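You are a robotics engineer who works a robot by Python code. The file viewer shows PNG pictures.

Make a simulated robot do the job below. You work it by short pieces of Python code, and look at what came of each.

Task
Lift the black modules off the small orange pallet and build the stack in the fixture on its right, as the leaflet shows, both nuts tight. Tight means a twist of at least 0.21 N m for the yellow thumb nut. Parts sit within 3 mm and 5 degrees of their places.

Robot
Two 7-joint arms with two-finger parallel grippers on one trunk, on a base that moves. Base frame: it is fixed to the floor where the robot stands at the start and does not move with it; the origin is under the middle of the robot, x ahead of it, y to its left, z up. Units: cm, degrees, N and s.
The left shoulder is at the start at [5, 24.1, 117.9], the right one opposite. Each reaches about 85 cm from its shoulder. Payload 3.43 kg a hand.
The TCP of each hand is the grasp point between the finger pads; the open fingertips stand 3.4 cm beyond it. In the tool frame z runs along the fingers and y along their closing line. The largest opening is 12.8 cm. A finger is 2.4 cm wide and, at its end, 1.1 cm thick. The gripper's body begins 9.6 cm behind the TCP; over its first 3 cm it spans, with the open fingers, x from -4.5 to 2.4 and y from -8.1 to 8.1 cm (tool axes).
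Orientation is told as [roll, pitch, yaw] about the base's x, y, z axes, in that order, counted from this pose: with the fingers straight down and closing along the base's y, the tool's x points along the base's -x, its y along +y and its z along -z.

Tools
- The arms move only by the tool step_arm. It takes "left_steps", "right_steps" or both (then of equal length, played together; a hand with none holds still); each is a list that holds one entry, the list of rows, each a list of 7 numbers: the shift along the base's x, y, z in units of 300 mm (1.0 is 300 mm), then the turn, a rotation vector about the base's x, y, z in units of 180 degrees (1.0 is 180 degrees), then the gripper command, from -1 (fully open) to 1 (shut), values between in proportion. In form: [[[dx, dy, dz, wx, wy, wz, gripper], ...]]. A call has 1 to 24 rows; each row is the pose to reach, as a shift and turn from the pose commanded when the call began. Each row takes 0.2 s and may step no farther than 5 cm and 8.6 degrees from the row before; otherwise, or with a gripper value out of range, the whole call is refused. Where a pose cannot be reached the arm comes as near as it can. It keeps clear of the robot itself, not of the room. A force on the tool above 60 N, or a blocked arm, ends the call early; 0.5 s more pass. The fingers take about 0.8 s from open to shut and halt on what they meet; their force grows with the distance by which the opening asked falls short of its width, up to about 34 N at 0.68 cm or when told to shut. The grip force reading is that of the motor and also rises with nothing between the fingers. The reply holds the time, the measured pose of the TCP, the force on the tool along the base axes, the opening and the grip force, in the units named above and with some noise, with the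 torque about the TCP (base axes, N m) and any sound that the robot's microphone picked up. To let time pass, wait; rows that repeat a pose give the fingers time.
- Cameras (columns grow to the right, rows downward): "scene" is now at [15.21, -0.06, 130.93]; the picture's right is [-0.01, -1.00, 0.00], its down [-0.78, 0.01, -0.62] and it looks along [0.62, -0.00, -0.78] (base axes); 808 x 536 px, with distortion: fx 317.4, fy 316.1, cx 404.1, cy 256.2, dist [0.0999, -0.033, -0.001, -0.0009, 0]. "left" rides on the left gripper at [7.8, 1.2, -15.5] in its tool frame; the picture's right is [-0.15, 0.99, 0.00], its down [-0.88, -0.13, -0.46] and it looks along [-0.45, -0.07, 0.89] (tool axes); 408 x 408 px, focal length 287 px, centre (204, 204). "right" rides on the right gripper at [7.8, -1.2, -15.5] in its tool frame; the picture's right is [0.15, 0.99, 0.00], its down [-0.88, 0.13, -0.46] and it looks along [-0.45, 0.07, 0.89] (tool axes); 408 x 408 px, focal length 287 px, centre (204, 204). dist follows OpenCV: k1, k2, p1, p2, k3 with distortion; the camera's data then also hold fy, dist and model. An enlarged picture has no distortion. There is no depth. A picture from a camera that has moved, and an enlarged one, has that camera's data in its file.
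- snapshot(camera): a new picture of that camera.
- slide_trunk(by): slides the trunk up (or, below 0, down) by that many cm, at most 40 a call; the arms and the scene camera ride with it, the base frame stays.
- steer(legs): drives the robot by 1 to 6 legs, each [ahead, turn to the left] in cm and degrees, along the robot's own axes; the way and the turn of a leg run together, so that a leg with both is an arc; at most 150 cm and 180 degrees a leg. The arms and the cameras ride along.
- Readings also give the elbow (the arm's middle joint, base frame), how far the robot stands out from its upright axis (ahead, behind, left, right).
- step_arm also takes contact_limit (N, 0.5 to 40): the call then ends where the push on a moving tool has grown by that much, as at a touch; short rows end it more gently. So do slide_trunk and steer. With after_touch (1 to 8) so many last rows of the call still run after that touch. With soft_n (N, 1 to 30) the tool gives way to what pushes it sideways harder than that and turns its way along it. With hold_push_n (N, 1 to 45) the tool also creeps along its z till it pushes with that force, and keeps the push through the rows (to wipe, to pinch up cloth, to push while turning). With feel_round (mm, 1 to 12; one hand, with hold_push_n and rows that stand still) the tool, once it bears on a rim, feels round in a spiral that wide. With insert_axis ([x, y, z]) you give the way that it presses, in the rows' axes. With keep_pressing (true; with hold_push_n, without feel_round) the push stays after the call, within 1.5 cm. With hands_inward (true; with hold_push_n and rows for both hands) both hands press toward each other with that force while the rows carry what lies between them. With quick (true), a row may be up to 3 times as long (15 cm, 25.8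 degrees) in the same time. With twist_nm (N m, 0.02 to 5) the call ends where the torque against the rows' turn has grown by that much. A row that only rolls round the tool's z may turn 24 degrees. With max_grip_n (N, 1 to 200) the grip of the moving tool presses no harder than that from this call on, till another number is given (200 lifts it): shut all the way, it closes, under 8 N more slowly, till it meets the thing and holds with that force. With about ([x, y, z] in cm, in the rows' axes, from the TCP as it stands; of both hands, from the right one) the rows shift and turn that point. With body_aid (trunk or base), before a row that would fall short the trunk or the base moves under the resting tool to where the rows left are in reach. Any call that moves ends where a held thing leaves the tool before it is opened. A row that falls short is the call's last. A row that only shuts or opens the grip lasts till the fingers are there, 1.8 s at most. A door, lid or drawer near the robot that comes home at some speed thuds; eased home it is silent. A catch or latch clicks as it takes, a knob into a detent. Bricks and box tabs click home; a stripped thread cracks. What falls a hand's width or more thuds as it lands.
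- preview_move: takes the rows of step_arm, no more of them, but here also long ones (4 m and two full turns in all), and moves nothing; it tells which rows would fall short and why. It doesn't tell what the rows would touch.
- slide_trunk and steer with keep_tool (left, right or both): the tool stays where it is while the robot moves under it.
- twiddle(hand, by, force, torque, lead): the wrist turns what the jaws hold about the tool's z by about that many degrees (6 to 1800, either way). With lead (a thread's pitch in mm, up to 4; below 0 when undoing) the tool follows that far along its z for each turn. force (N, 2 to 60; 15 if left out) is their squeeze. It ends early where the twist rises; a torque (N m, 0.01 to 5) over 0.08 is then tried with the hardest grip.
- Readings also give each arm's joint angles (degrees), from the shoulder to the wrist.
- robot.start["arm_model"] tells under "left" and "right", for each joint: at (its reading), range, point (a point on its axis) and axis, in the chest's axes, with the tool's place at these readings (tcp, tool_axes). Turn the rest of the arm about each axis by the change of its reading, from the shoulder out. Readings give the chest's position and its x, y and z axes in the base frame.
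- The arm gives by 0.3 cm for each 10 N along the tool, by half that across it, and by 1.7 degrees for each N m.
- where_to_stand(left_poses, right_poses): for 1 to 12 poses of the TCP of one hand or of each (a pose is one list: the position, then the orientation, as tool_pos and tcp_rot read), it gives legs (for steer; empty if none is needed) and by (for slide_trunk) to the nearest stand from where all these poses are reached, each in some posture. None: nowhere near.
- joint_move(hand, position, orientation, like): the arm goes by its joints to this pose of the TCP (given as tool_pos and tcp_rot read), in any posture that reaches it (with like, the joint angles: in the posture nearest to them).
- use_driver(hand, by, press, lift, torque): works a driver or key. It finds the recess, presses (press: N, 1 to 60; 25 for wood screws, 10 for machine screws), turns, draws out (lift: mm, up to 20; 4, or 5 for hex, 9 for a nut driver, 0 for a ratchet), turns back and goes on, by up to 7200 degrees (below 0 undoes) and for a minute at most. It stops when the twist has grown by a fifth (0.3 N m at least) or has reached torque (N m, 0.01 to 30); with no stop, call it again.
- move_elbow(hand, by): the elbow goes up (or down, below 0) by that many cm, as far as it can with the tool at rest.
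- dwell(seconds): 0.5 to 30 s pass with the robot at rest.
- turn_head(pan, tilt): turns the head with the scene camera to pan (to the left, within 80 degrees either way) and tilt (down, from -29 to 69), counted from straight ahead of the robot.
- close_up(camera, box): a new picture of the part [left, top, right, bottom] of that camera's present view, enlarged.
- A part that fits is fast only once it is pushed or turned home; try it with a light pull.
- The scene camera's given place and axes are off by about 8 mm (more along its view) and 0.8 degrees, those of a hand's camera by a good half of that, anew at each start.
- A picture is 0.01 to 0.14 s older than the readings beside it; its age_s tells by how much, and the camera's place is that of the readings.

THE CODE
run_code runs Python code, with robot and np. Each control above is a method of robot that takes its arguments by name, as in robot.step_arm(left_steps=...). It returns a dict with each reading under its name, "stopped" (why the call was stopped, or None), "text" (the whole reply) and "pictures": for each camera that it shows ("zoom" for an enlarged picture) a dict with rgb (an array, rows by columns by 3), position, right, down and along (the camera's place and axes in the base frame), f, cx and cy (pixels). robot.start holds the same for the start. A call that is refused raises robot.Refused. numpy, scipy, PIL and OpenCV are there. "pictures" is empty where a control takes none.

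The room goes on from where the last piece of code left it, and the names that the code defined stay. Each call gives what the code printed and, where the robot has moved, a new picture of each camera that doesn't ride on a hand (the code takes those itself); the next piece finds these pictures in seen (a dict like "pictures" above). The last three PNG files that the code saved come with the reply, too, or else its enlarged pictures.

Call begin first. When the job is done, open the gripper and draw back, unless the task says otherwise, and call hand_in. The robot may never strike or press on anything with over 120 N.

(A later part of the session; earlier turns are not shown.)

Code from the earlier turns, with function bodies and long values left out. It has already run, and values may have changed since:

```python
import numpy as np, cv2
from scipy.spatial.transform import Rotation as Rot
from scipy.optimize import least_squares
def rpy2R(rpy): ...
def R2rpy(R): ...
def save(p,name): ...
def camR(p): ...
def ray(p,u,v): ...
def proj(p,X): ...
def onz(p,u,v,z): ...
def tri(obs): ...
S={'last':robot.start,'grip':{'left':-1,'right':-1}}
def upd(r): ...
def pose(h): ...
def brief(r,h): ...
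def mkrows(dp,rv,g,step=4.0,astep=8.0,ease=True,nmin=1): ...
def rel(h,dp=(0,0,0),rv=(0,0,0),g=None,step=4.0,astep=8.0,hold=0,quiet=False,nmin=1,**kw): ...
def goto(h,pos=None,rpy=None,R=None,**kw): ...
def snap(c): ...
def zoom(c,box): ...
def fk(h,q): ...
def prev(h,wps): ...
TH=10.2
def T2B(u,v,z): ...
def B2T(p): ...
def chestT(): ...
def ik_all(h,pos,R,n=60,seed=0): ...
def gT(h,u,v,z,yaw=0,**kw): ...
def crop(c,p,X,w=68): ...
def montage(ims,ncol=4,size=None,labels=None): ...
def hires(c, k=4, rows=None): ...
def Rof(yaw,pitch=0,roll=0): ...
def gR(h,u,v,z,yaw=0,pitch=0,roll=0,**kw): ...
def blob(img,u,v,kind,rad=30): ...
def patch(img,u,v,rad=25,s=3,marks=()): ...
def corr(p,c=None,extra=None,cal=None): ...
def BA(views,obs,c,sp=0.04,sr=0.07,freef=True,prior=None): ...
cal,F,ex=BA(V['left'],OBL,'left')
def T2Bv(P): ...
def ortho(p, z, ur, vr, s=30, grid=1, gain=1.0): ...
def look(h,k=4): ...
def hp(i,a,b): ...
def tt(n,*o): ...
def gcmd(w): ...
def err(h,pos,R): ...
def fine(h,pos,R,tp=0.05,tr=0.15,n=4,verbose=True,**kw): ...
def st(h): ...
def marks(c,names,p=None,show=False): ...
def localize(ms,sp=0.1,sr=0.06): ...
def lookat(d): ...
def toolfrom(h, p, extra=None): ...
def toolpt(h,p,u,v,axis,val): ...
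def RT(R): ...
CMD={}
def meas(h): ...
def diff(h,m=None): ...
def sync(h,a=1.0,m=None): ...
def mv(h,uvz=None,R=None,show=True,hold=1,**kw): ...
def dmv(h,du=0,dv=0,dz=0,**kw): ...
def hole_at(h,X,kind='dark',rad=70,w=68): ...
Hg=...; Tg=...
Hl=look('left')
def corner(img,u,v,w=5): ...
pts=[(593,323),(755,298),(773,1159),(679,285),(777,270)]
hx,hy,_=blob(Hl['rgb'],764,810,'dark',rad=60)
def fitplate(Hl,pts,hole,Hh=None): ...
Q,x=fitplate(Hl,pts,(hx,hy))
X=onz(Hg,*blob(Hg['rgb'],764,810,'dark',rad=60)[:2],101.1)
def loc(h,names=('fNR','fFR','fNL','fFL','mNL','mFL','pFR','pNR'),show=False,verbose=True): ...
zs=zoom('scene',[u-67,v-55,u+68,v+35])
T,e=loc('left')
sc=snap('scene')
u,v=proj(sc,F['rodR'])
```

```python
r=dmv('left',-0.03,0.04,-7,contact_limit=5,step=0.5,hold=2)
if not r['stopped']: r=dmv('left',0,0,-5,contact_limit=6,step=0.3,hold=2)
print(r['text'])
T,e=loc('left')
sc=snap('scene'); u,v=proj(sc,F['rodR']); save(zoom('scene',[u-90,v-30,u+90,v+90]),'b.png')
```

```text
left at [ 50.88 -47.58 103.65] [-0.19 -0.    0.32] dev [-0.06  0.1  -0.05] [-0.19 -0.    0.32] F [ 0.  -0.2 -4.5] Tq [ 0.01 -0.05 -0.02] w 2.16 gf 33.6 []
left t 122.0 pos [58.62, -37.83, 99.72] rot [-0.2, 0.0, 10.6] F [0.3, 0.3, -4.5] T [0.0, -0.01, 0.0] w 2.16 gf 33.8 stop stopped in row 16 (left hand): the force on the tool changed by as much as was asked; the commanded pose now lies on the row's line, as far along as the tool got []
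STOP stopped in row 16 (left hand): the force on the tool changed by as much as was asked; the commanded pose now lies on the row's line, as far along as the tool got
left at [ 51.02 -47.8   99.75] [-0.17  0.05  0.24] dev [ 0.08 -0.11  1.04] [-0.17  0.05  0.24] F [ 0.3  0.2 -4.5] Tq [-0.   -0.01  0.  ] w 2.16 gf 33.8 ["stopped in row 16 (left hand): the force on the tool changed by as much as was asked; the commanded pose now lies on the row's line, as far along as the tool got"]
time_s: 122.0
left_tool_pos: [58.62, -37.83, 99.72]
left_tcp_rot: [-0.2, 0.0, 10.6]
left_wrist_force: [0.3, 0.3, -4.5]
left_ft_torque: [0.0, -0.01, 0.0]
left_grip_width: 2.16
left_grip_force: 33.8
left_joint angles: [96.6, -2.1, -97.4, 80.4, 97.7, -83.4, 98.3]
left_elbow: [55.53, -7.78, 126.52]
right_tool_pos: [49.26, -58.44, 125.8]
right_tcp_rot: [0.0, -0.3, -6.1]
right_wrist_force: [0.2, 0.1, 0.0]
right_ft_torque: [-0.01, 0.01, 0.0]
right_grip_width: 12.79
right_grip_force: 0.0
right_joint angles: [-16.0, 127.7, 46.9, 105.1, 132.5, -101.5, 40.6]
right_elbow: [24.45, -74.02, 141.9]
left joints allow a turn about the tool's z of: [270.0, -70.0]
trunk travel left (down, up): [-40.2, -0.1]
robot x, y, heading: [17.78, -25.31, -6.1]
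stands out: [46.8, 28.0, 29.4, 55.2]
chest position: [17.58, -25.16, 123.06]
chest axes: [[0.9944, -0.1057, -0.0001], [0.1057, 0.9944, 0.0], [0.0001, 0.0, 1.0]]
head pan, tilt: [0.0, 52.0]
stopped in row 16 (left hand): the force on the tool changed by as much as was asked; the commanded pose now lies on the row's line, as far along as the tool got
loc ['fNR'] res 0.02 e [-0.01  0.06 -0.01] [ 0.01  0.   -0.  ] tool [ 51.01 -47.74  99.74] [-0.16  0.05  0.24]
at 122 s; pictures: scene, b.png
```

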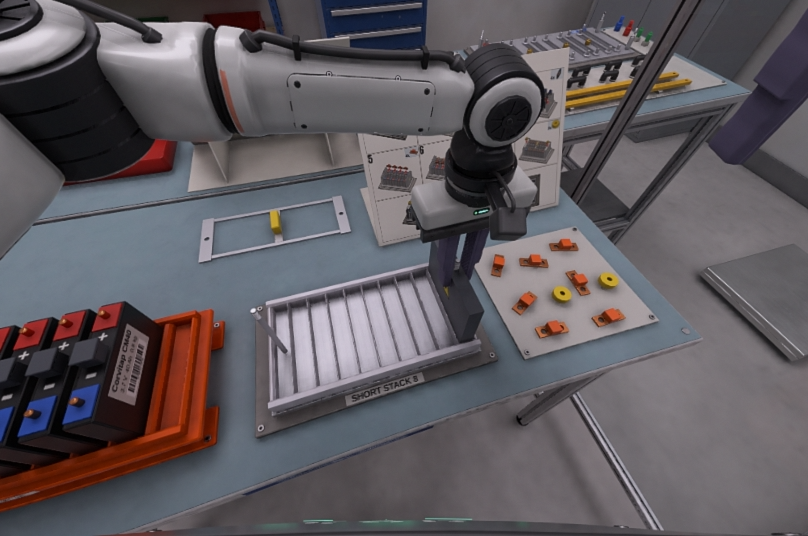

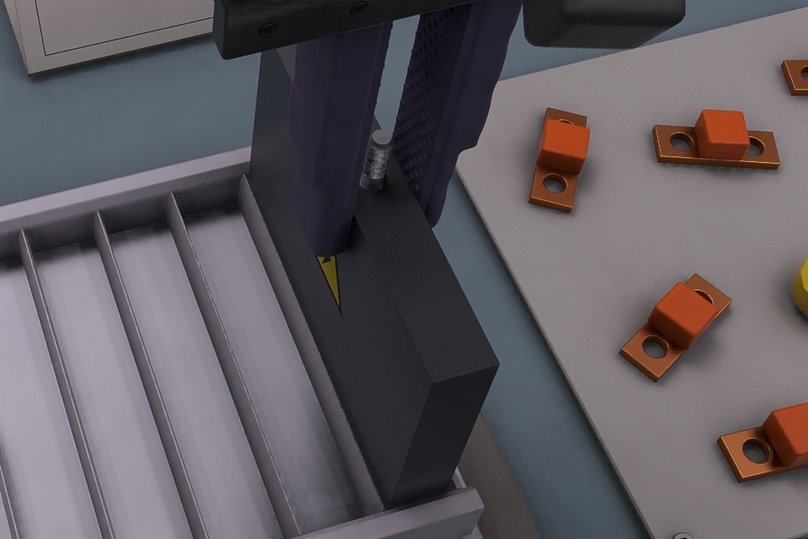

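```python
def fz(h): 
    r=S['last']; return r.get(h+'_mean force',r[h+'_wrist_force'])[2]
def settle(h,target=0.0,maxd=0.6,d=0.08):
    t=0
    while t<maxd:
        dmv(h,0,0,-d,hold=2,show=False); t+=d
        if fz(h)>target: break
    print('settled after',round(t,2),'fz',fz(h),'z',B2T(CMD[h][0])[2].round(2))
    return fz(h)>target
if settle('left',-1):
    mv('left',g=gcmd(3.2),hold=2)
    dmv('left',0,0,8,step=2)
    Hl=look('left'); save(Hl,'a.png')
```

```text
settled after 0.4 fz -0.43 z 99.35
left at [ 50.91 -47.68  99.53] [-0.16  0.27  0.33] dev [-0.1   0.11  0.18] [0.   0.23 0.09] F [ 0.7 -0.1  0.2] Tq [-0.02 -0.01  0.01] w 3.15 gf 0.1 []
left at [ 50.91 -47.67 107.65] [-0.16  0.16  0.25] dev [-0.11  0.13  0.3 ] [0.01 0.11 0.01] F [ 0.   0.6 -0.3] Tq [ 0.01 -0.    0.  ] w 3.15 gf 0.0 []
at 129 s; pictures: scene, a.png
```

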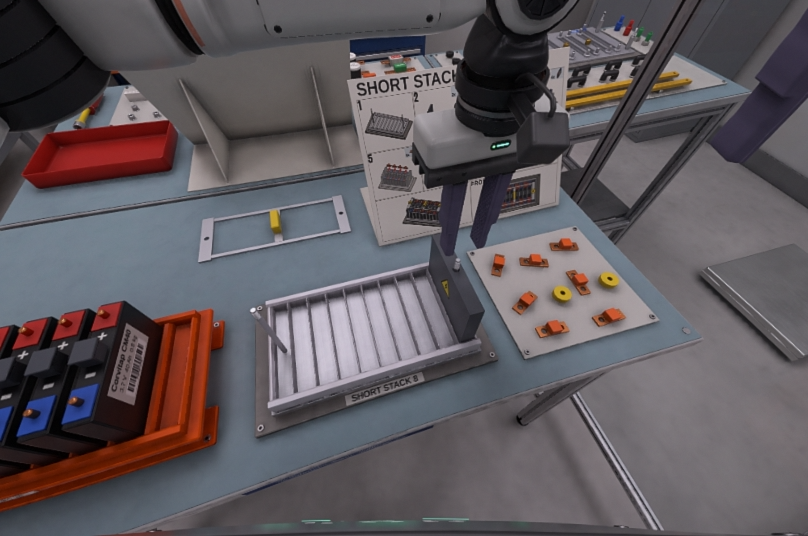

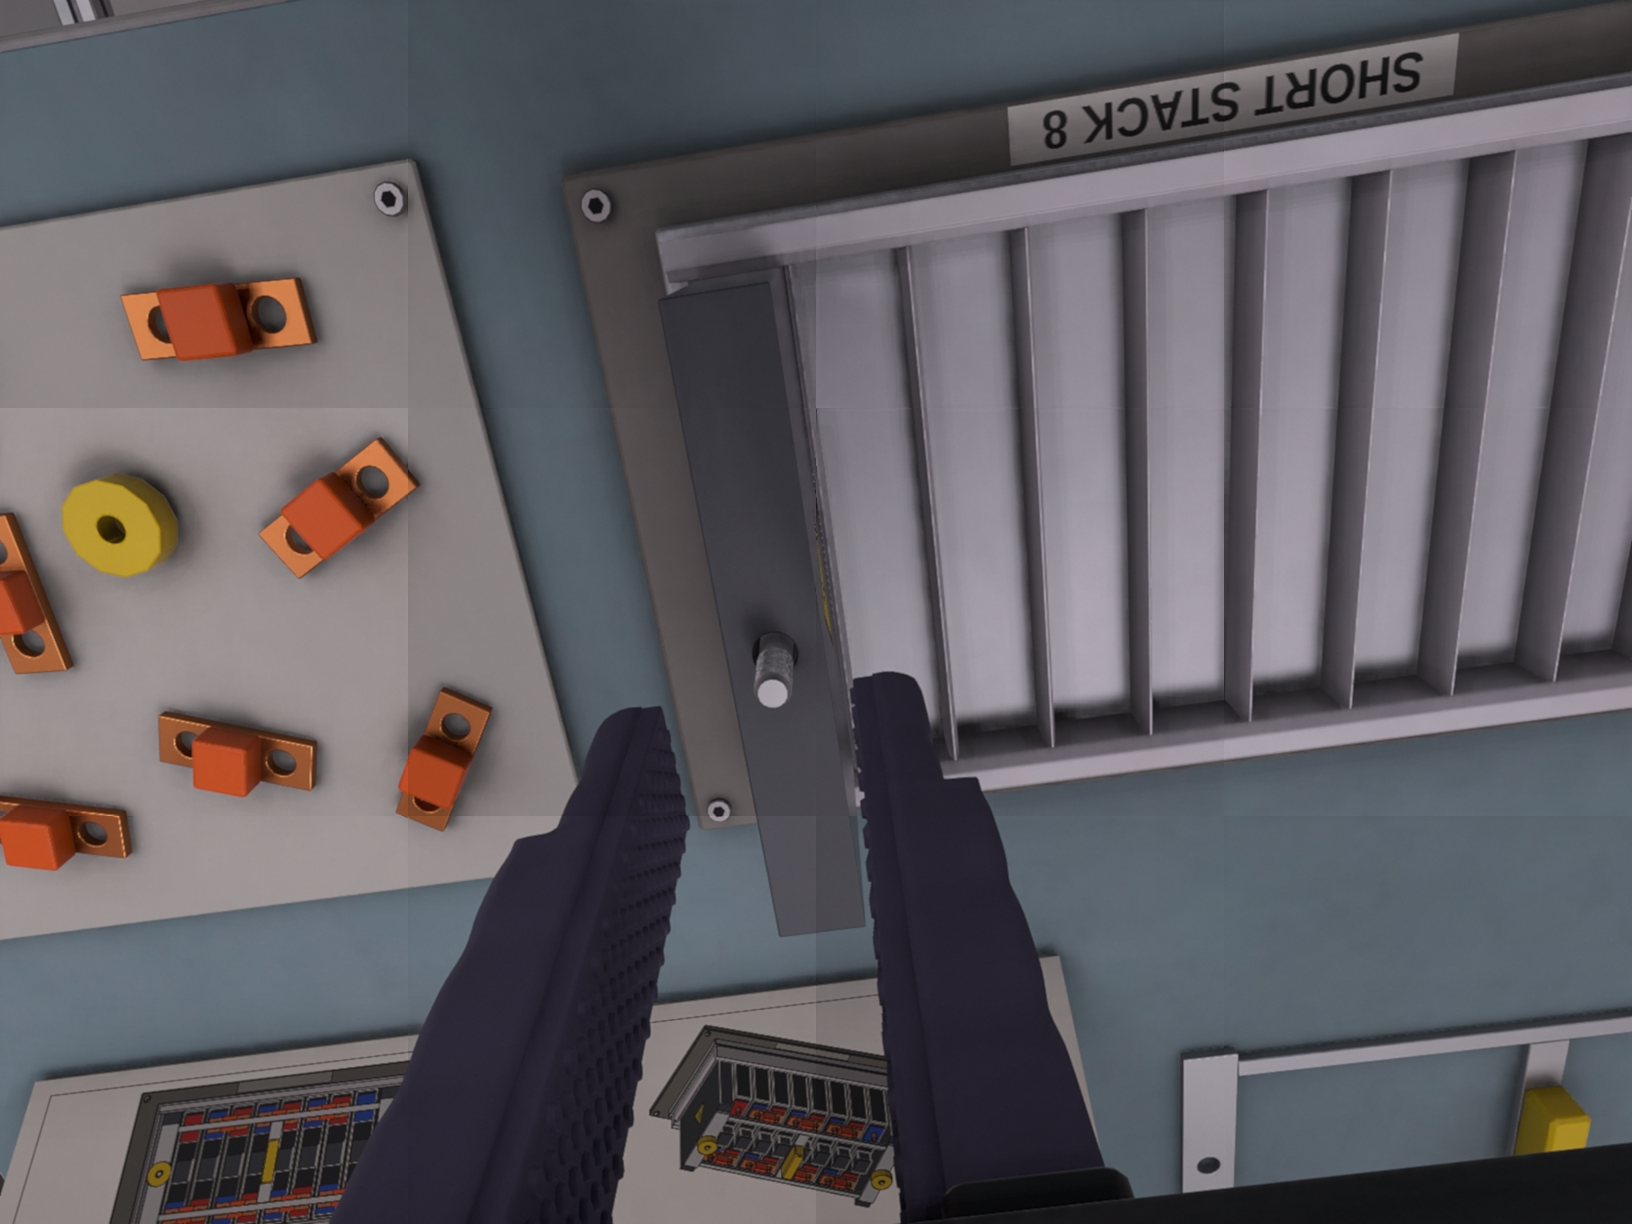

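```python
sync('left'); CMD['left']=(CMD['left'][0],Rof(0))
for a in [(52,-20,109),(54,0,108.5),(53,14,108.5),(50.9,27.2,107)]: mv('left',a,Rof(0),g=gcmd(2.65))
print(S['last']['left_joint angles'])
X,z,b=hole_at('left',T2B(50.88,27.17,101.1),rad=80); print(B2T(X),b)
print(prev('left',[(T2B(*a),[0,0,TH]) for a in [(50.9,27.2,102.4),(50.9,27.2,108),(67.5,27.2,108),(67.5,10,108),(67.5,-10,108),(64,-12,114),(60,-15,116),(50.9,-20.3,116)]]))
save(look('left'),'a.png')
```

```text
left at [ 51.88 -19.98 108.97] [-0.04  0.25  0.28] dev [-0.12  0.02 -0.03] [-0.04  0.25  0.28] F [-0.6  0.3 -0.3] Tq [-0.03 -0.    0.01] w 2.65 gf 0.1 []
left at [ 53.98   0.13 108.46] [-0.06  0.19  0.32] dev [-0.02  0.13 -0.04] [-0.06  0.19  0.32] F [-0.  -0.6 -0.4] Tq [ 0.01 -0.01  0.01] w 2.65 gf 0.0 []
left at [ 52.89  14.07 108.49] [-0.16  0.19  0.18] dev [-0.11  0.07 -0.01] [-0.16  0.19  0.18] F [ 0.1  0.4 -0.2] Tq [-0.    0.03  0.  ] w 2.65 gf 0.1 []
left at [ 51.07  27.15 107.05] [-0.13  0.18  0.24] dev [ 0.17 -0.05  0.05] [-0.13  0.18  0.24] F [0.4 0.3 0.2] Tq [0.02 0.03 0.02] w 2.65 gf 0.0 []
[88.8, 114.7, -76.0, 97.3, 92.3, -102.9, -0.6]
[ 50.98  27.11 101.1 ] (np.float64(204.17459943449575), np.float64(214.79924599434497), np.int64(4244))
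every row is in reach
at 135 s; pictures: scene, a.png
```

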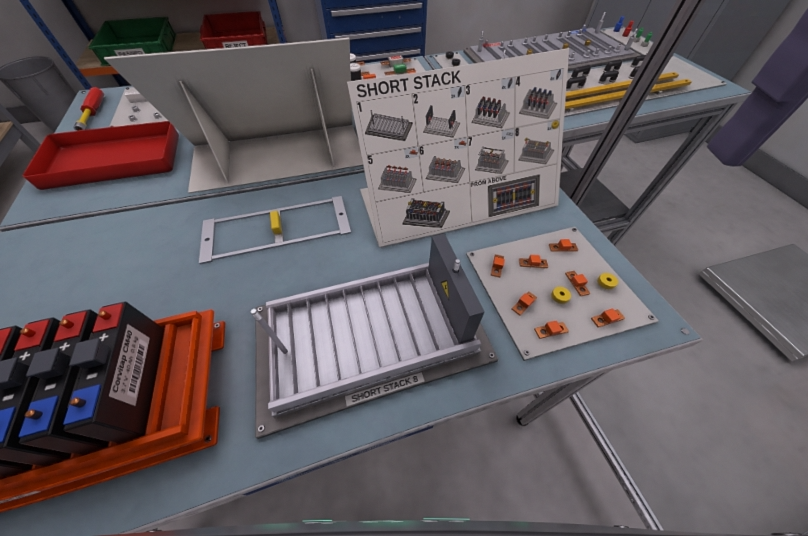

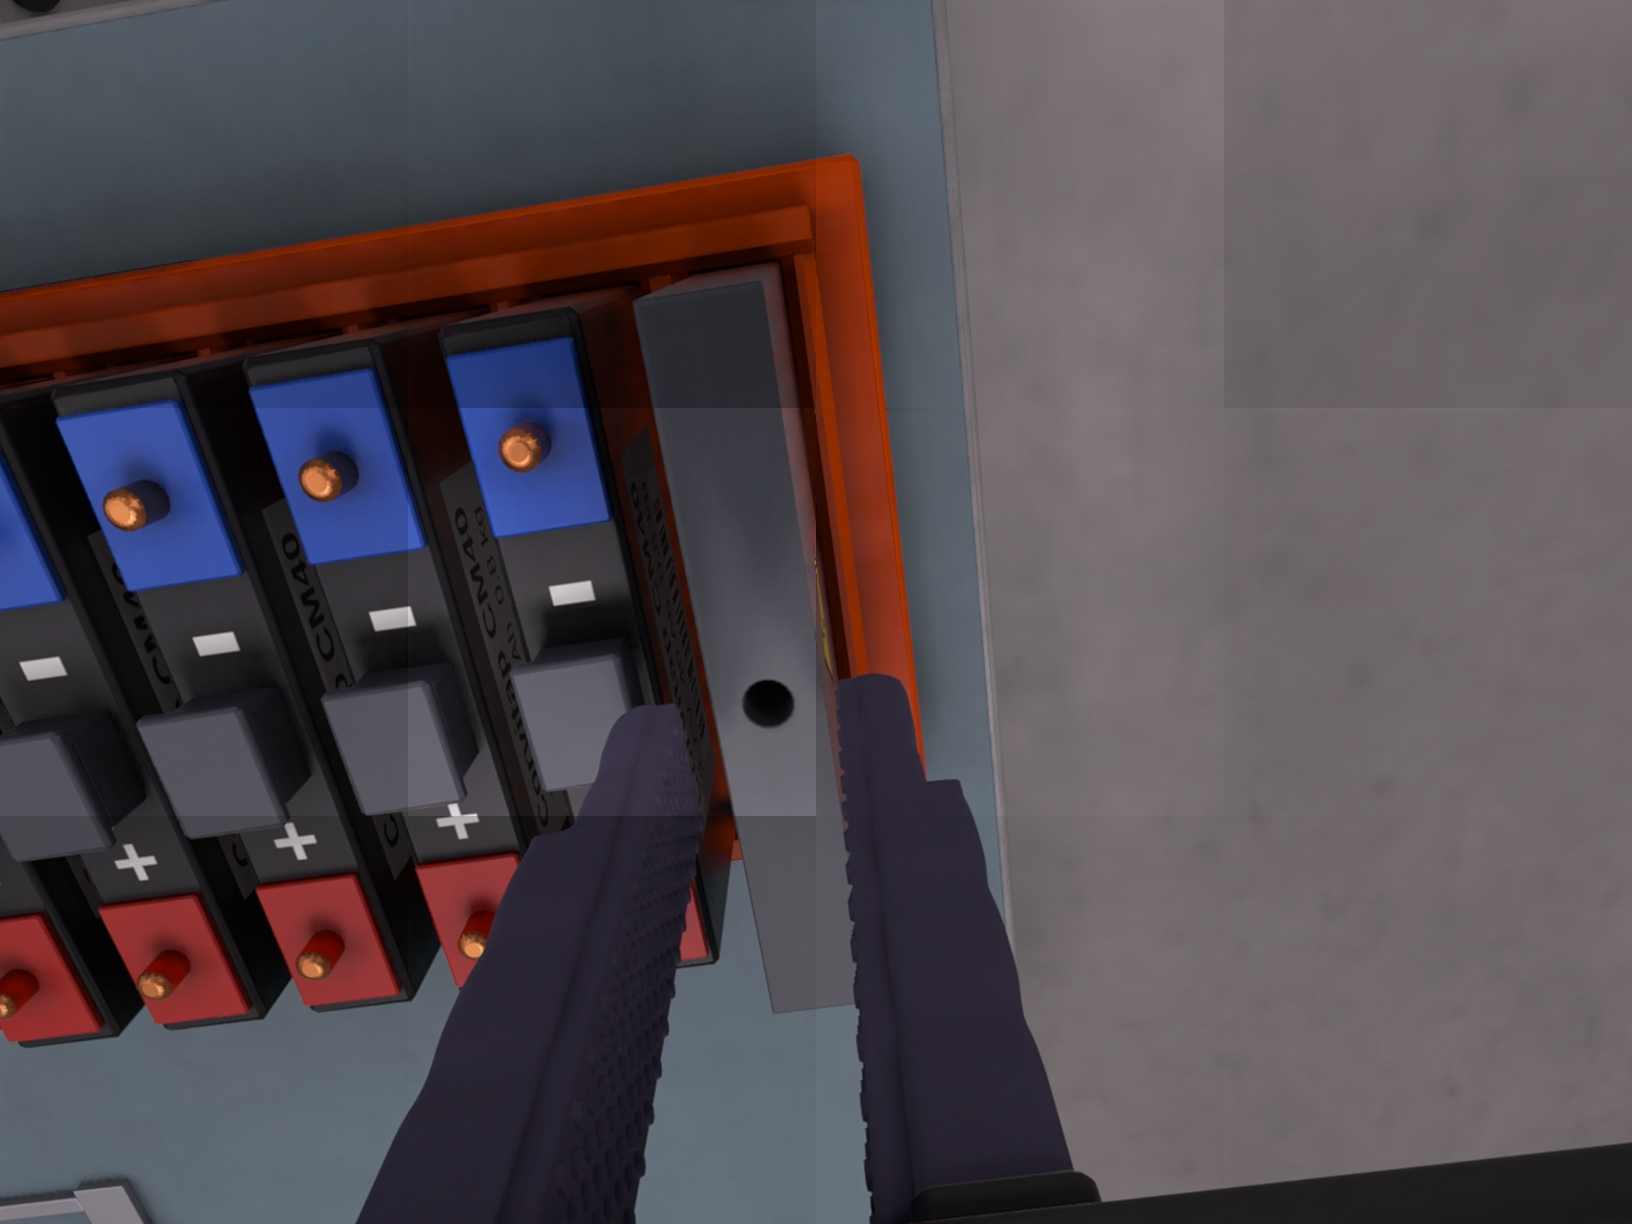

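```python
CMD['left']=(toolfrom('left',z)[0],CMD['left'][1]); hu,hv,_=B2T(X)
mv('left',(hu+0.08,hv+0.0,105.3),hold=2)
X,z,b=hole_at('left',T2B(50.88,27.15,101.1),rad=90); d=B2T(X-toolfrom('left',z)[0]); print(d)
r=dmv('left',d[0]+0.08,d[1]+0.0,0,hold=1)
r=dmv('left',0,0,102.45-B2T(CMD['left'][0])[2],contact_limit=4,step=0.5,hold=2)
if not r['stopped']:
    mv('left',g=gcmd(2.2),hold=2)
    mv('left',g=1,hold=3)
    Hg=look('left'); Tg=toolfrom('left',Hg)
    X=onz(Hg,*blob(Hg['rgb'],764,810,'dark',rad=60)[:2],101.1); hole_top=Tg[1].T@(X-Tg[0]); hole_bot=Tg[1].T@(X+[0,0,-11.2]-Tg[0]); print(hole_top,hole_bot)
    dmv('left',0,0,1.0,step=0.5,hold=2)
    dmv('left',0,0,5.0,step=1.5,hold=2)
    save(look('left'),'a.png')
```

```text
left at [ 50.88  27.17 105.23] [0.09 0.31 0.32] dev [-0.19  0.06 -0.07] [0.09 0.31 0.32] F [ 0.4 -0.2 -0.2] Tq [-0.01 -0.02  0.02] w 2.65 gf 0.1 []
[-0.08 -0.07 -4.13]
left at [ 50.91  26.92 105.12] [0.05 0.14 0.18] dev [-0.15 -0.12 -0.18] [0.05 0.14 0.18] F [-0.6 -0.1  0.1] Tq [ 0.02  0.02 -0.03] w 2.65 gf 0.1 []
left t 138.1 pos [45.33, 35.69, 102.54] rot [0.0, 0.2, 10.6] F [-0.3, 0.9, 1.0] T [-0.01, -0.02, -0.02] w 2.65 gf 0.0 stop stopped in row 7 (left hand): the force on the tool changed by as much as was asked; the commanded pose now lies on the row's line, as far along as the tool got []
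STOP stopped in row 7 (left hand): the force on the tool changed by as much as was asked; the commanded pose now lies on the row's line, as far along as the tool got
left at [ 50.8   27.1  102.45] [-0.09  0.26  0.25] dev [-0.26  0.05 -0.  ] [-0.09  0.26  0.25] F [-0.1  0.9  1. ] Tq [-0.01 -0.02 -0.02] w 2.65 gf 0.0 ["stopped in row 7 (left hand): the force on the tool changed by as much as was asked; the commanded pose now lies on the row's line, as far along as the tool got"]
at 138 s; pictures: scene, 586_zoom.png
```

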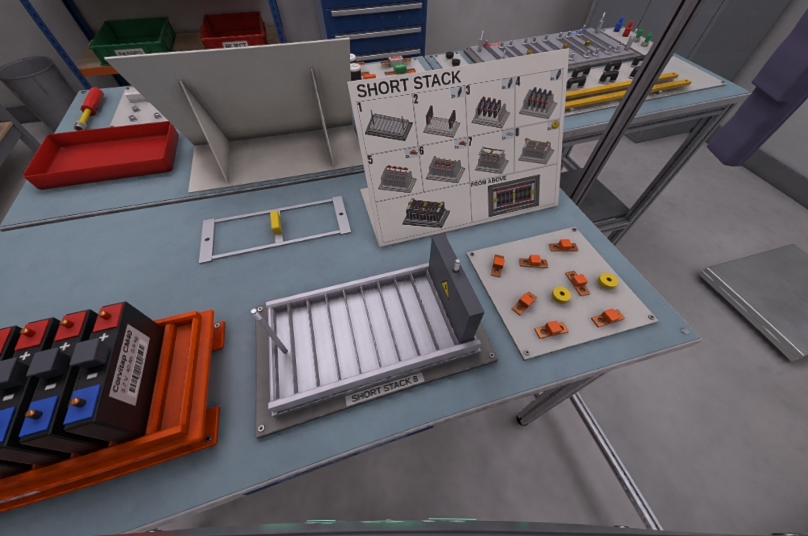

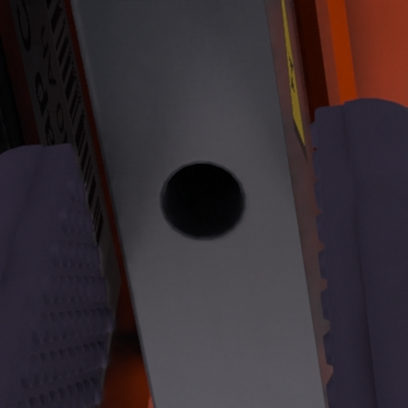

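```python
dmv('left',0,0.05,0.2,hold=3)
X,z,b=hole_at('left',T2B(50.88,27.15,101.1),rad=100); d=B2T(X-toolfrom('left',z)[0]); print(d)
save(look('left'),'a.png')
```

```text
left at [ 51.02  27.2  102.83] [-0.08  0.25  0.26] dev [0.22 0.06 0.18] [ 0.01 -0.01  0.01] F [0. 0. 0.] Tq [ 0.01 -0.03 -0.01] w 2.65 gf 0.1 []
[-0.02 -0.05 -1.73]
at 140 s; pictures: scene, a.png
```

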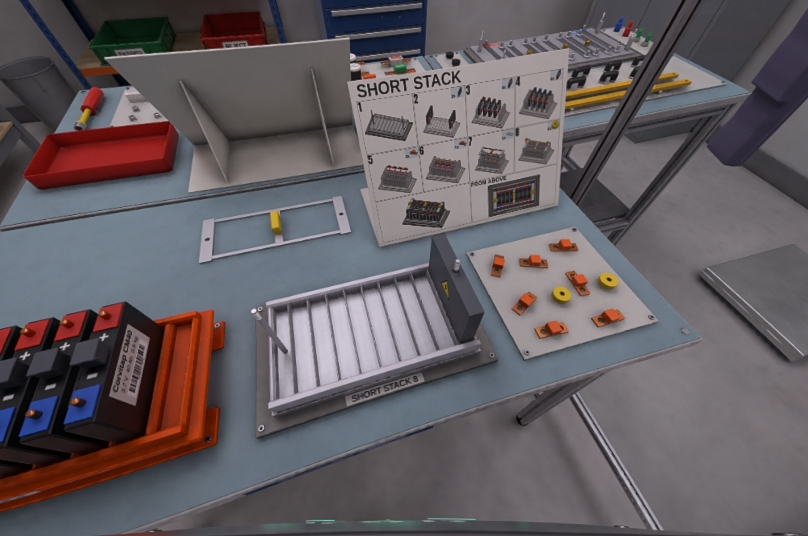

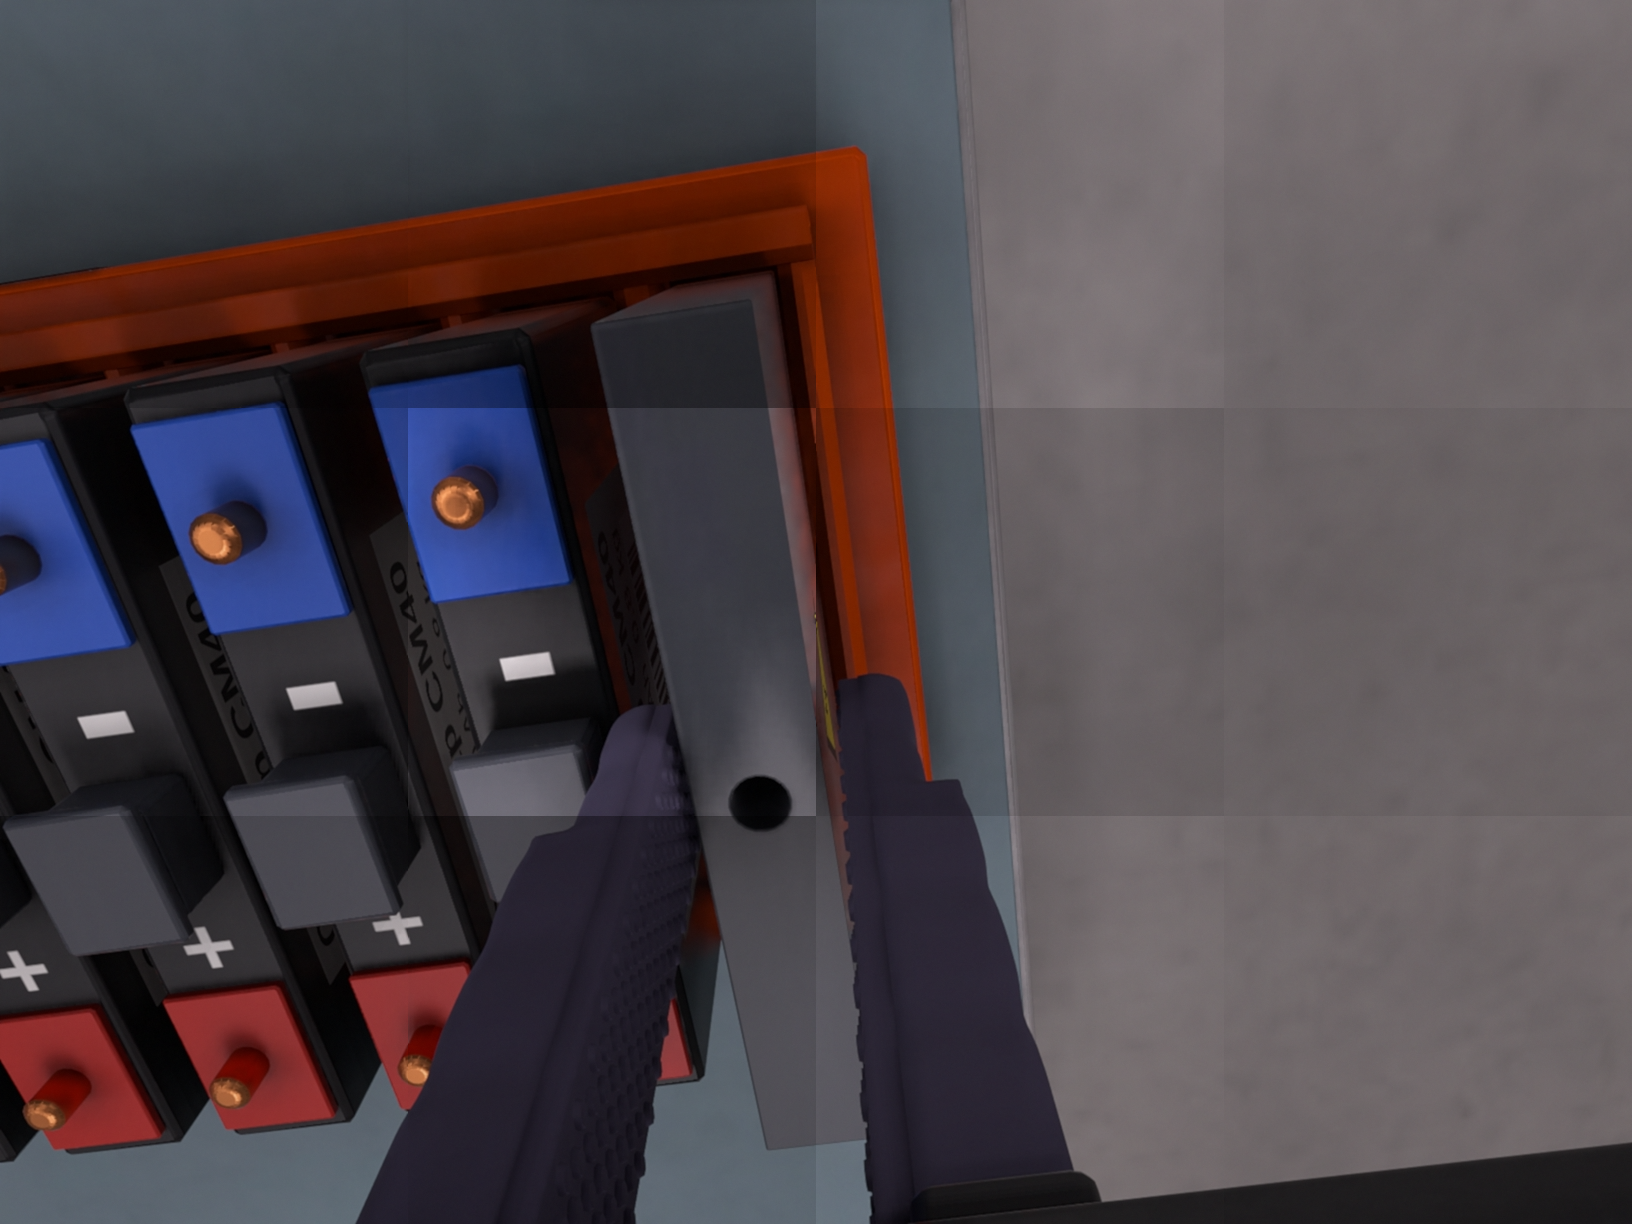

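```python
mv('left',g=gcmd(2.3),hold=2)
dmv('left',0,-0.08,-0.1,hold=2)
mv('left',g=1,hold=3)
Hg=look('left'); Tg=toolfrom('left',Hg)
X=onz(Hg,*blob(Hg['rgb'],762,805,'dark',rad=60)[:2],101.1); hole_top=Tg[1].T@(X-Tg[0]); hole_bot=Tg[1].T@(X+[0,0,-11.2]-Tg[0]); print(hole_top,hole_bot)
dmv('left',0,0,1.0,step=0.5,hold=2)
dmv('left',0,0,5.0,step=1.5,hold=2)
if fz('left')<-2:
    dmv('left',0,0.8,0)
    mv('left',(67.5,28,108.5),step=2.5)
    save(look('left'),'a.png')
```

```text
left at [ 51.02  27.19 102.82] [-0.1   0.26  0.24] dev [0.21 0.04 0.17] [-0.01 -0.01 -0.01] F [-0.3 -0.2  0.1] Tq [-0.05 -0.01 -0.02] w 2.27 gf 0.1 []
left at [ 50.89  26.95 102.54] [-0.04  0.22  0.3 ] dev [ 0.08 -0.12 -0.  ] [ 0.05 -0.05  0.05] F [ 0.5 -0.2 -0.4] Tq [-0.03  0.02 -0.02] w 2.26 gf 0.1 []
left at [ 50.88  26.96 102.54] [-0.05  0.22  0.27] dev [ 0.08 -0.11 -0.  ] [ 0.04 -0.05  0.02] F [-0.1  0.1  0.1] Tq [-0.02 -0.03  0.  ] w 2.16 gf 33.6 []
[0.06 0.05 1.44] [ 0.01  0.06 12.64]
left at [ 50.8   27.17 103.56] [0.06 0.23 0.22] dev [-0.01  0.1   0.01] [ 0.15 -0.04 -0.03] F [ 0.   0.1 -3.4] Tq [-0.02  0.01 -0.01] w 2.16 gf 33.2 []
left at [ 50.98  27.07 108.51] [-0.01  0.29  0.2 ] dev [ 0.18  0.   -0.04] [ 0.08  0.03 -0.05] F [ 0.3 -0.1 -4.4] Tq [0.02 0.03 0.  ] w 2.16 gf 34.4 []
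left at [ 50.91  27.93 108.67] [-0.12  0.21  0.25] dev [0.1  0.07 0.13] [-0.03 -0.05 -0.  ] F [-0.1  0.8 -3.8] Tq [-0.    0.04  0.03] w 2.16 gf 34.1 []
left at [ 67.6   28.09 108.55] [0.05 0.31 0.28] dev [0.1  0.09 0.05] [0.14 0.04 0.02] F [-0.8  0.2 -3.9] Tq [-0.01 -0.02 -0.01] w 2.16 gf 33.4 []
at 148 s; pictures: scene, a.png
```

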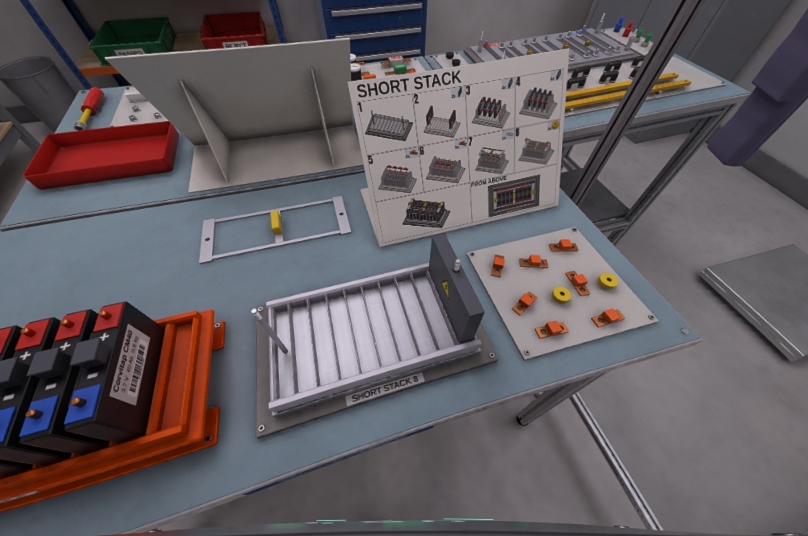

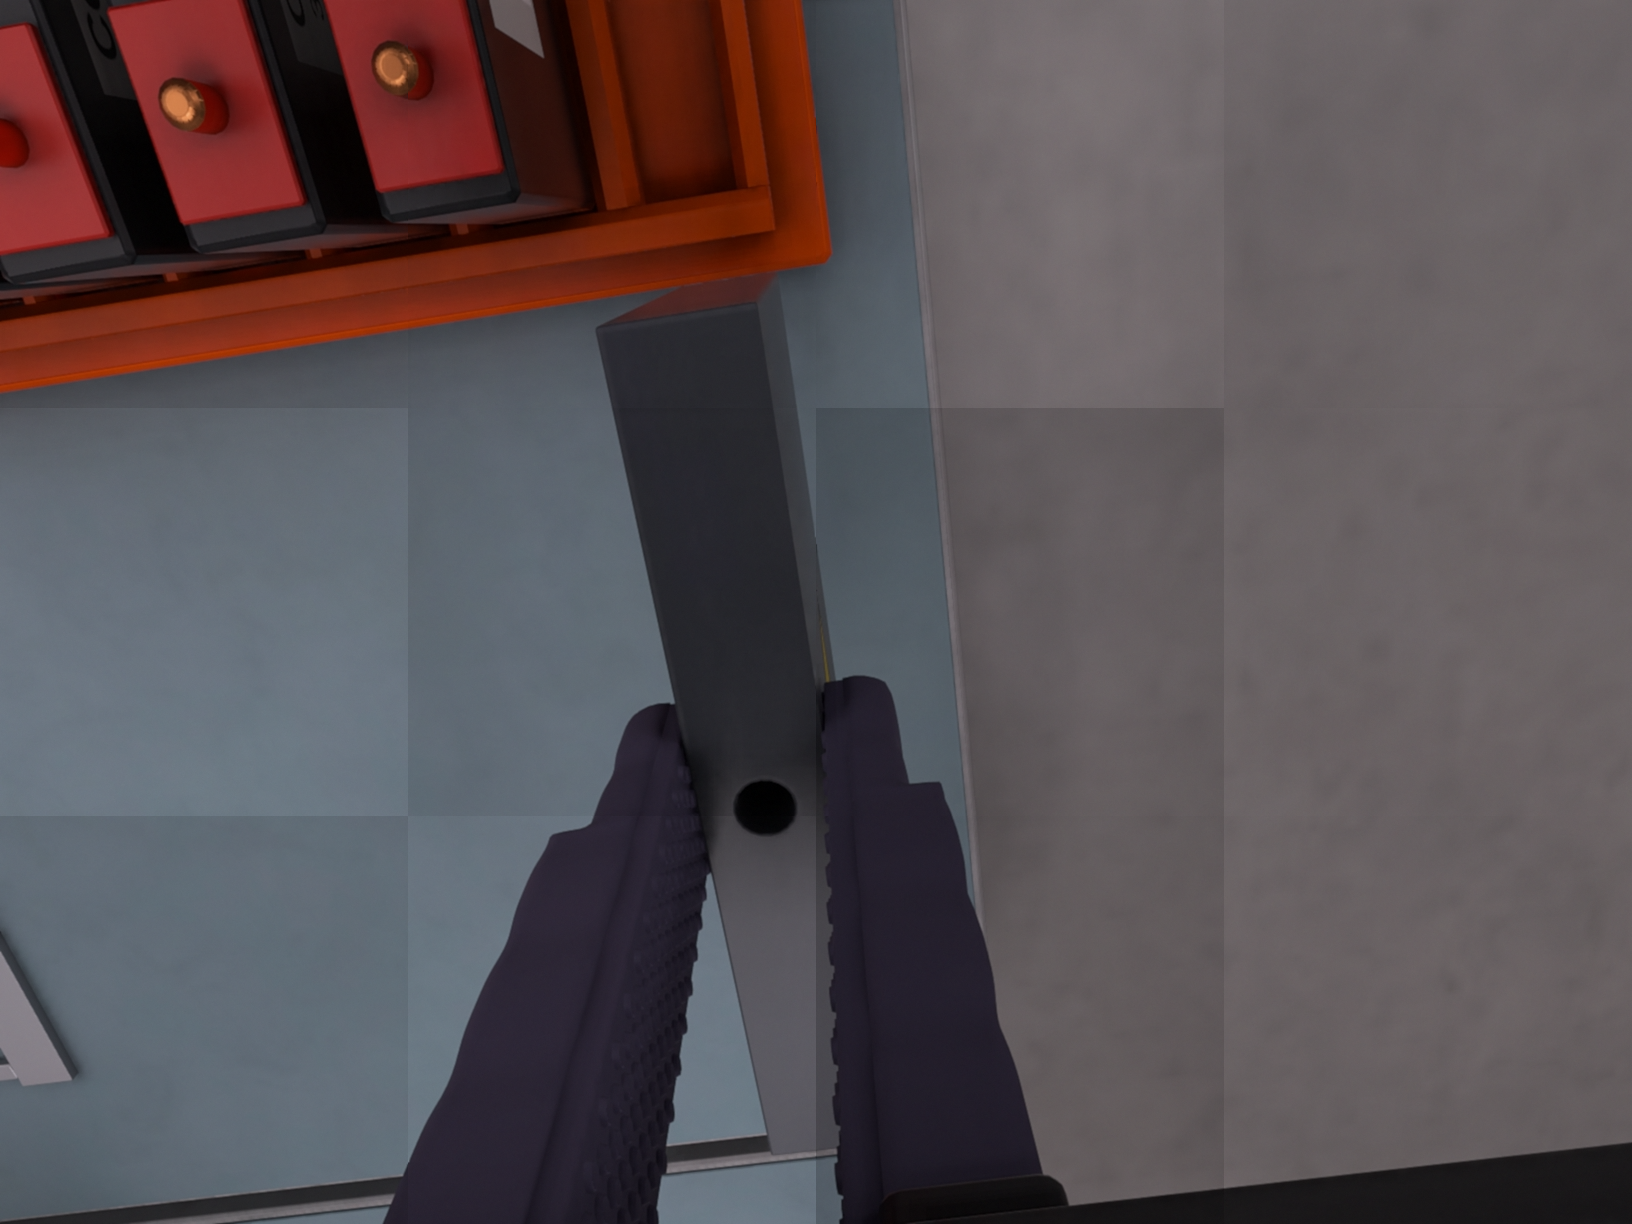

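```python
mv('left',(69,26,109),step=2.5)
for a in [(69,12,109),(69,-2,109),(68,-12,110),(64,-14,116),(50.95,-20.3,115.5)]:
    r=mv('left',a,step=2.5)
    if r['stopped']: break
print(S['last']['left_joint angles'])
dmv('left',0,0,-1.2,hold=2)
T,e=loc('left',show=True); print(B2T(T[0]+T[1]@hole_top),B2T(T[0]+T[1]@hole_bot))
```

```text
left at [ 69.18  25.98 109.01] [-0.04  0.29  0.24] dev [ 0.18 -0.02  0.01] [ 0.05  0.03 -0.01] F [ 0.3  0.4 -3.6] Tq [-0.03  0.02 -0.01] w 2.16 gf 33.7 []
left at [ 69.13  11.97 109.1 ] [-0.01  0.34  0.23] dev [ 0.13 -0.03  0.1 ] [ 0.07  0.07 -0.02] F [ 0.5  0.7 -3.3] Tq [-0.01  0.01  0.  ] w 2.16 gf 33.2 []
left at [ 69.09  -2.03 109.08] [-0.11  0.28  0.28] dev [ 0.09 -0.03  0.08] [-0.02  0.01  0.03] F [ 0.4 -0.2 -3.3] Tq [0.01 0.01 0.01] w 2.16 gf 33.8 []
left at [ 68.17 -11.99 110.1 ] [0.06 0.31 0.26] dev [0.17 0.01 0.1 ] [0.15 0.05 0.01] F [-0.1  0.4 -3.4] Tq [-0.03  0.02  0.03] w 2.16 gf 34.4 []
left at [ 64.19 -13.96 116.14] [-0.06  0.36  0.18] dev [0.19 0.04 0.14] [ 0.03  0.1  -0.07] F [ 0.1  0.5 -4.6] Tq [-0.02 -0.01 -0.01] w 2.16 gf 33.7 []
left at [ 51.03 -20.25 115.55] [0.1  0.35 0.3 ] dev [0.08 0.05 0.05] [0.19 0.08 0.05] F [ 0.2 -0.5 -4.3] Tq [0.01 0.04 0.01] w 2.16 gf 33.8 []
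[114.2, 48.0, -85.2, 119.7, 116.0, -101.2, 91.6]
left at [ 51.17 -20.25 114.37] [-0.02  0.28  0.37] dev [0.22 0.05 0.07] [0.07 0.01 0.12] F [-0.1  0.2 -4.2] Tq [-0.01 -0.04 -0.01] w 2.16 gf 34.2 []
loc ['fNL', 'fFL'] res 0.21 e [-0.06 -0.02  0.03] [-0.01  0.01 -0.04] tool [ 51.1  -20.28 114.4 ] [-0.02  0.29  0.33]
[ 51.04 -20.24 112.96] [ 51.03 -20.23 101.76]
at 157 s; pictures: scene, m.png
```

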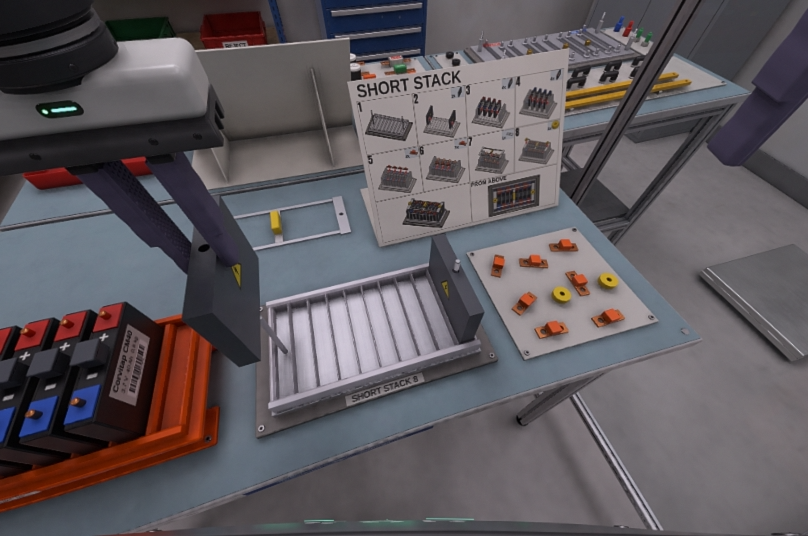

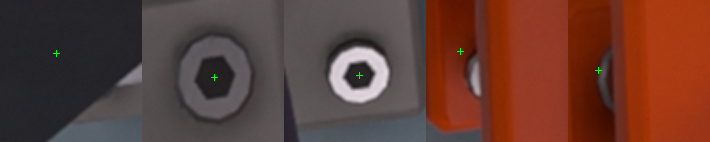

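```python
CMD['left']=(T[0],CMD['left'][1])
dmv('left',-0.14,-0.05,-0.4,hold=2)
r=dmv('left',0,0,-3.5,contact_limit=4,step=0.3,hold=2)
if not r['stopped']: r=dmv('left',0,0,100.1-B2T(CMD['left'][0])[2],contact_limit=5,step=0.5,hold=2)
if not r['stopped'] and settle('left',-1,maxd=0.9,d=0.1):
    mv('left',g=gcmd(3.2),hold=2)
    dmv('left',0,0,8,step=2)
    Hl=look('left'); save(ortho(Hl,98.18,(41,61),(-26,-14),s=45,gain=1.3),'a.png')
```

```text
left at [ 50.94 -20.39 114.02] [0.03 0.29 0.37] dev [-0.02 -0.06  0.02] [0.12 0.02 0.12] F [ 0.3 -0.1 -4. ] Tq [ 0.02 -0.04 -0.02] w 2.16 gf 34.0 []
left at [ 50.82 -20.46 110.54] [-0.02  0.29  0.29] dev [-0.14 -0.13  0.04] [0.07 0.03 0.04] F [-0.1  0.1 -4.3] Tq [-0.01  0.01 -0.02] w 2.16 gf 34.1 []
left at [ 50.95 -20.23 100.2 ] [0.05 0.23 0.36] dev [-0.02  0.1   0.1 ] [ 0.14 -0.03  0.11] F [-0.2  0.2 -4.2] Tq [-0.02 -0.02  0.01] w 2.16 gf 34.1 []
settled after 0.2 fz 2.04 z 99.9
left at [ 50.92 -20.24 100.1 ] [0.11 0.21 0.31] dev [-0.05  0.09  0.2 ] [ 0.2  -0.05  0.05] F [-0.  -0.1 -0.6] Tq [0.02 0.03 0.  ] w 3.16 gf 0.0 []
left at [ 50.87 -20.35 107.92] [-0.05  0.19  0.22] dev [-0.09 -0.02  0.02] [ 0.04 -0.08 -0.03] F [-0.2  1.2  0.5] Tq [ 0.02 -0.01  0.  ] w 3.16 gf 0.0 []
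at 170 s; pictures: scene, a.png
```

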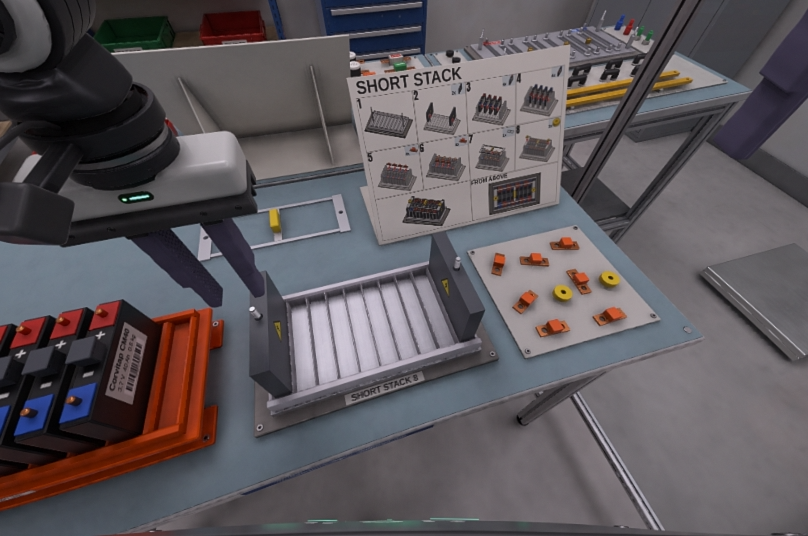

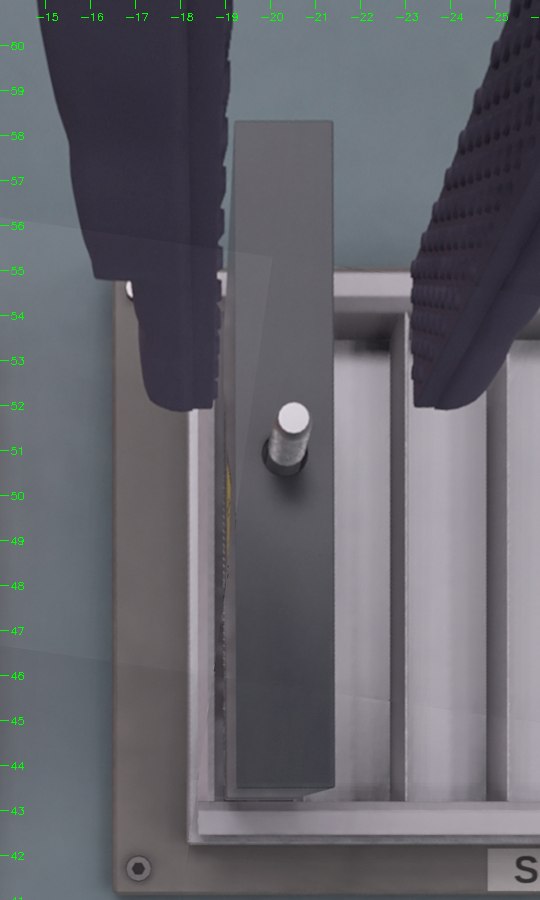

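```python
T,e=loc('left'); Hl1=corr(hires('left'),'left',e)
CMD['left']=(T[0],T[1])
mv('left',(51,-34,114),Rof(0),g=gcmd(4.0))
T,e=loc('left'); Hl2=corr(hires('left'),'left',e)
save(np.hstack([ortho(Hl1,98.18,(41,61),(-24,-17),s=45,gain=1.3),ortho(Hl2,98.18,(41,61),(-24,-17),s=45,gain=1.3),ortho(Hl2,98.18,(41,61),(-51,-44),s=45,gain=1.3)]),'a.png')
```

```text
loc ['fNL'] res 0.02 e [0.05 0.05 0.  ] [ 0.01 -0.01 -0.  ] tool [ 50.93 -20.29 107.92] [-0.04  0.18  0.22]
left at [ 50.89 -33.94 113.97] [0.07 0.25 0.26] dev [-0.11  0.06 -0.03] [0.07 0.25 0.26] F [ 0.9 -0.2  0.4] Tq [-0.01  0.01 -0.02] w 3.97 gf 0.1 []
loc ['fNR', 'mFL', 'pFR'] res 0.2 e [ 0.06 -0.03  0.02] [ 0.01 -0.02 -0.01] tool [ 50.95 -33.97 114.  ] [0.07 0.23 0.25]
at 172 s; pictures: scene, a.png
```

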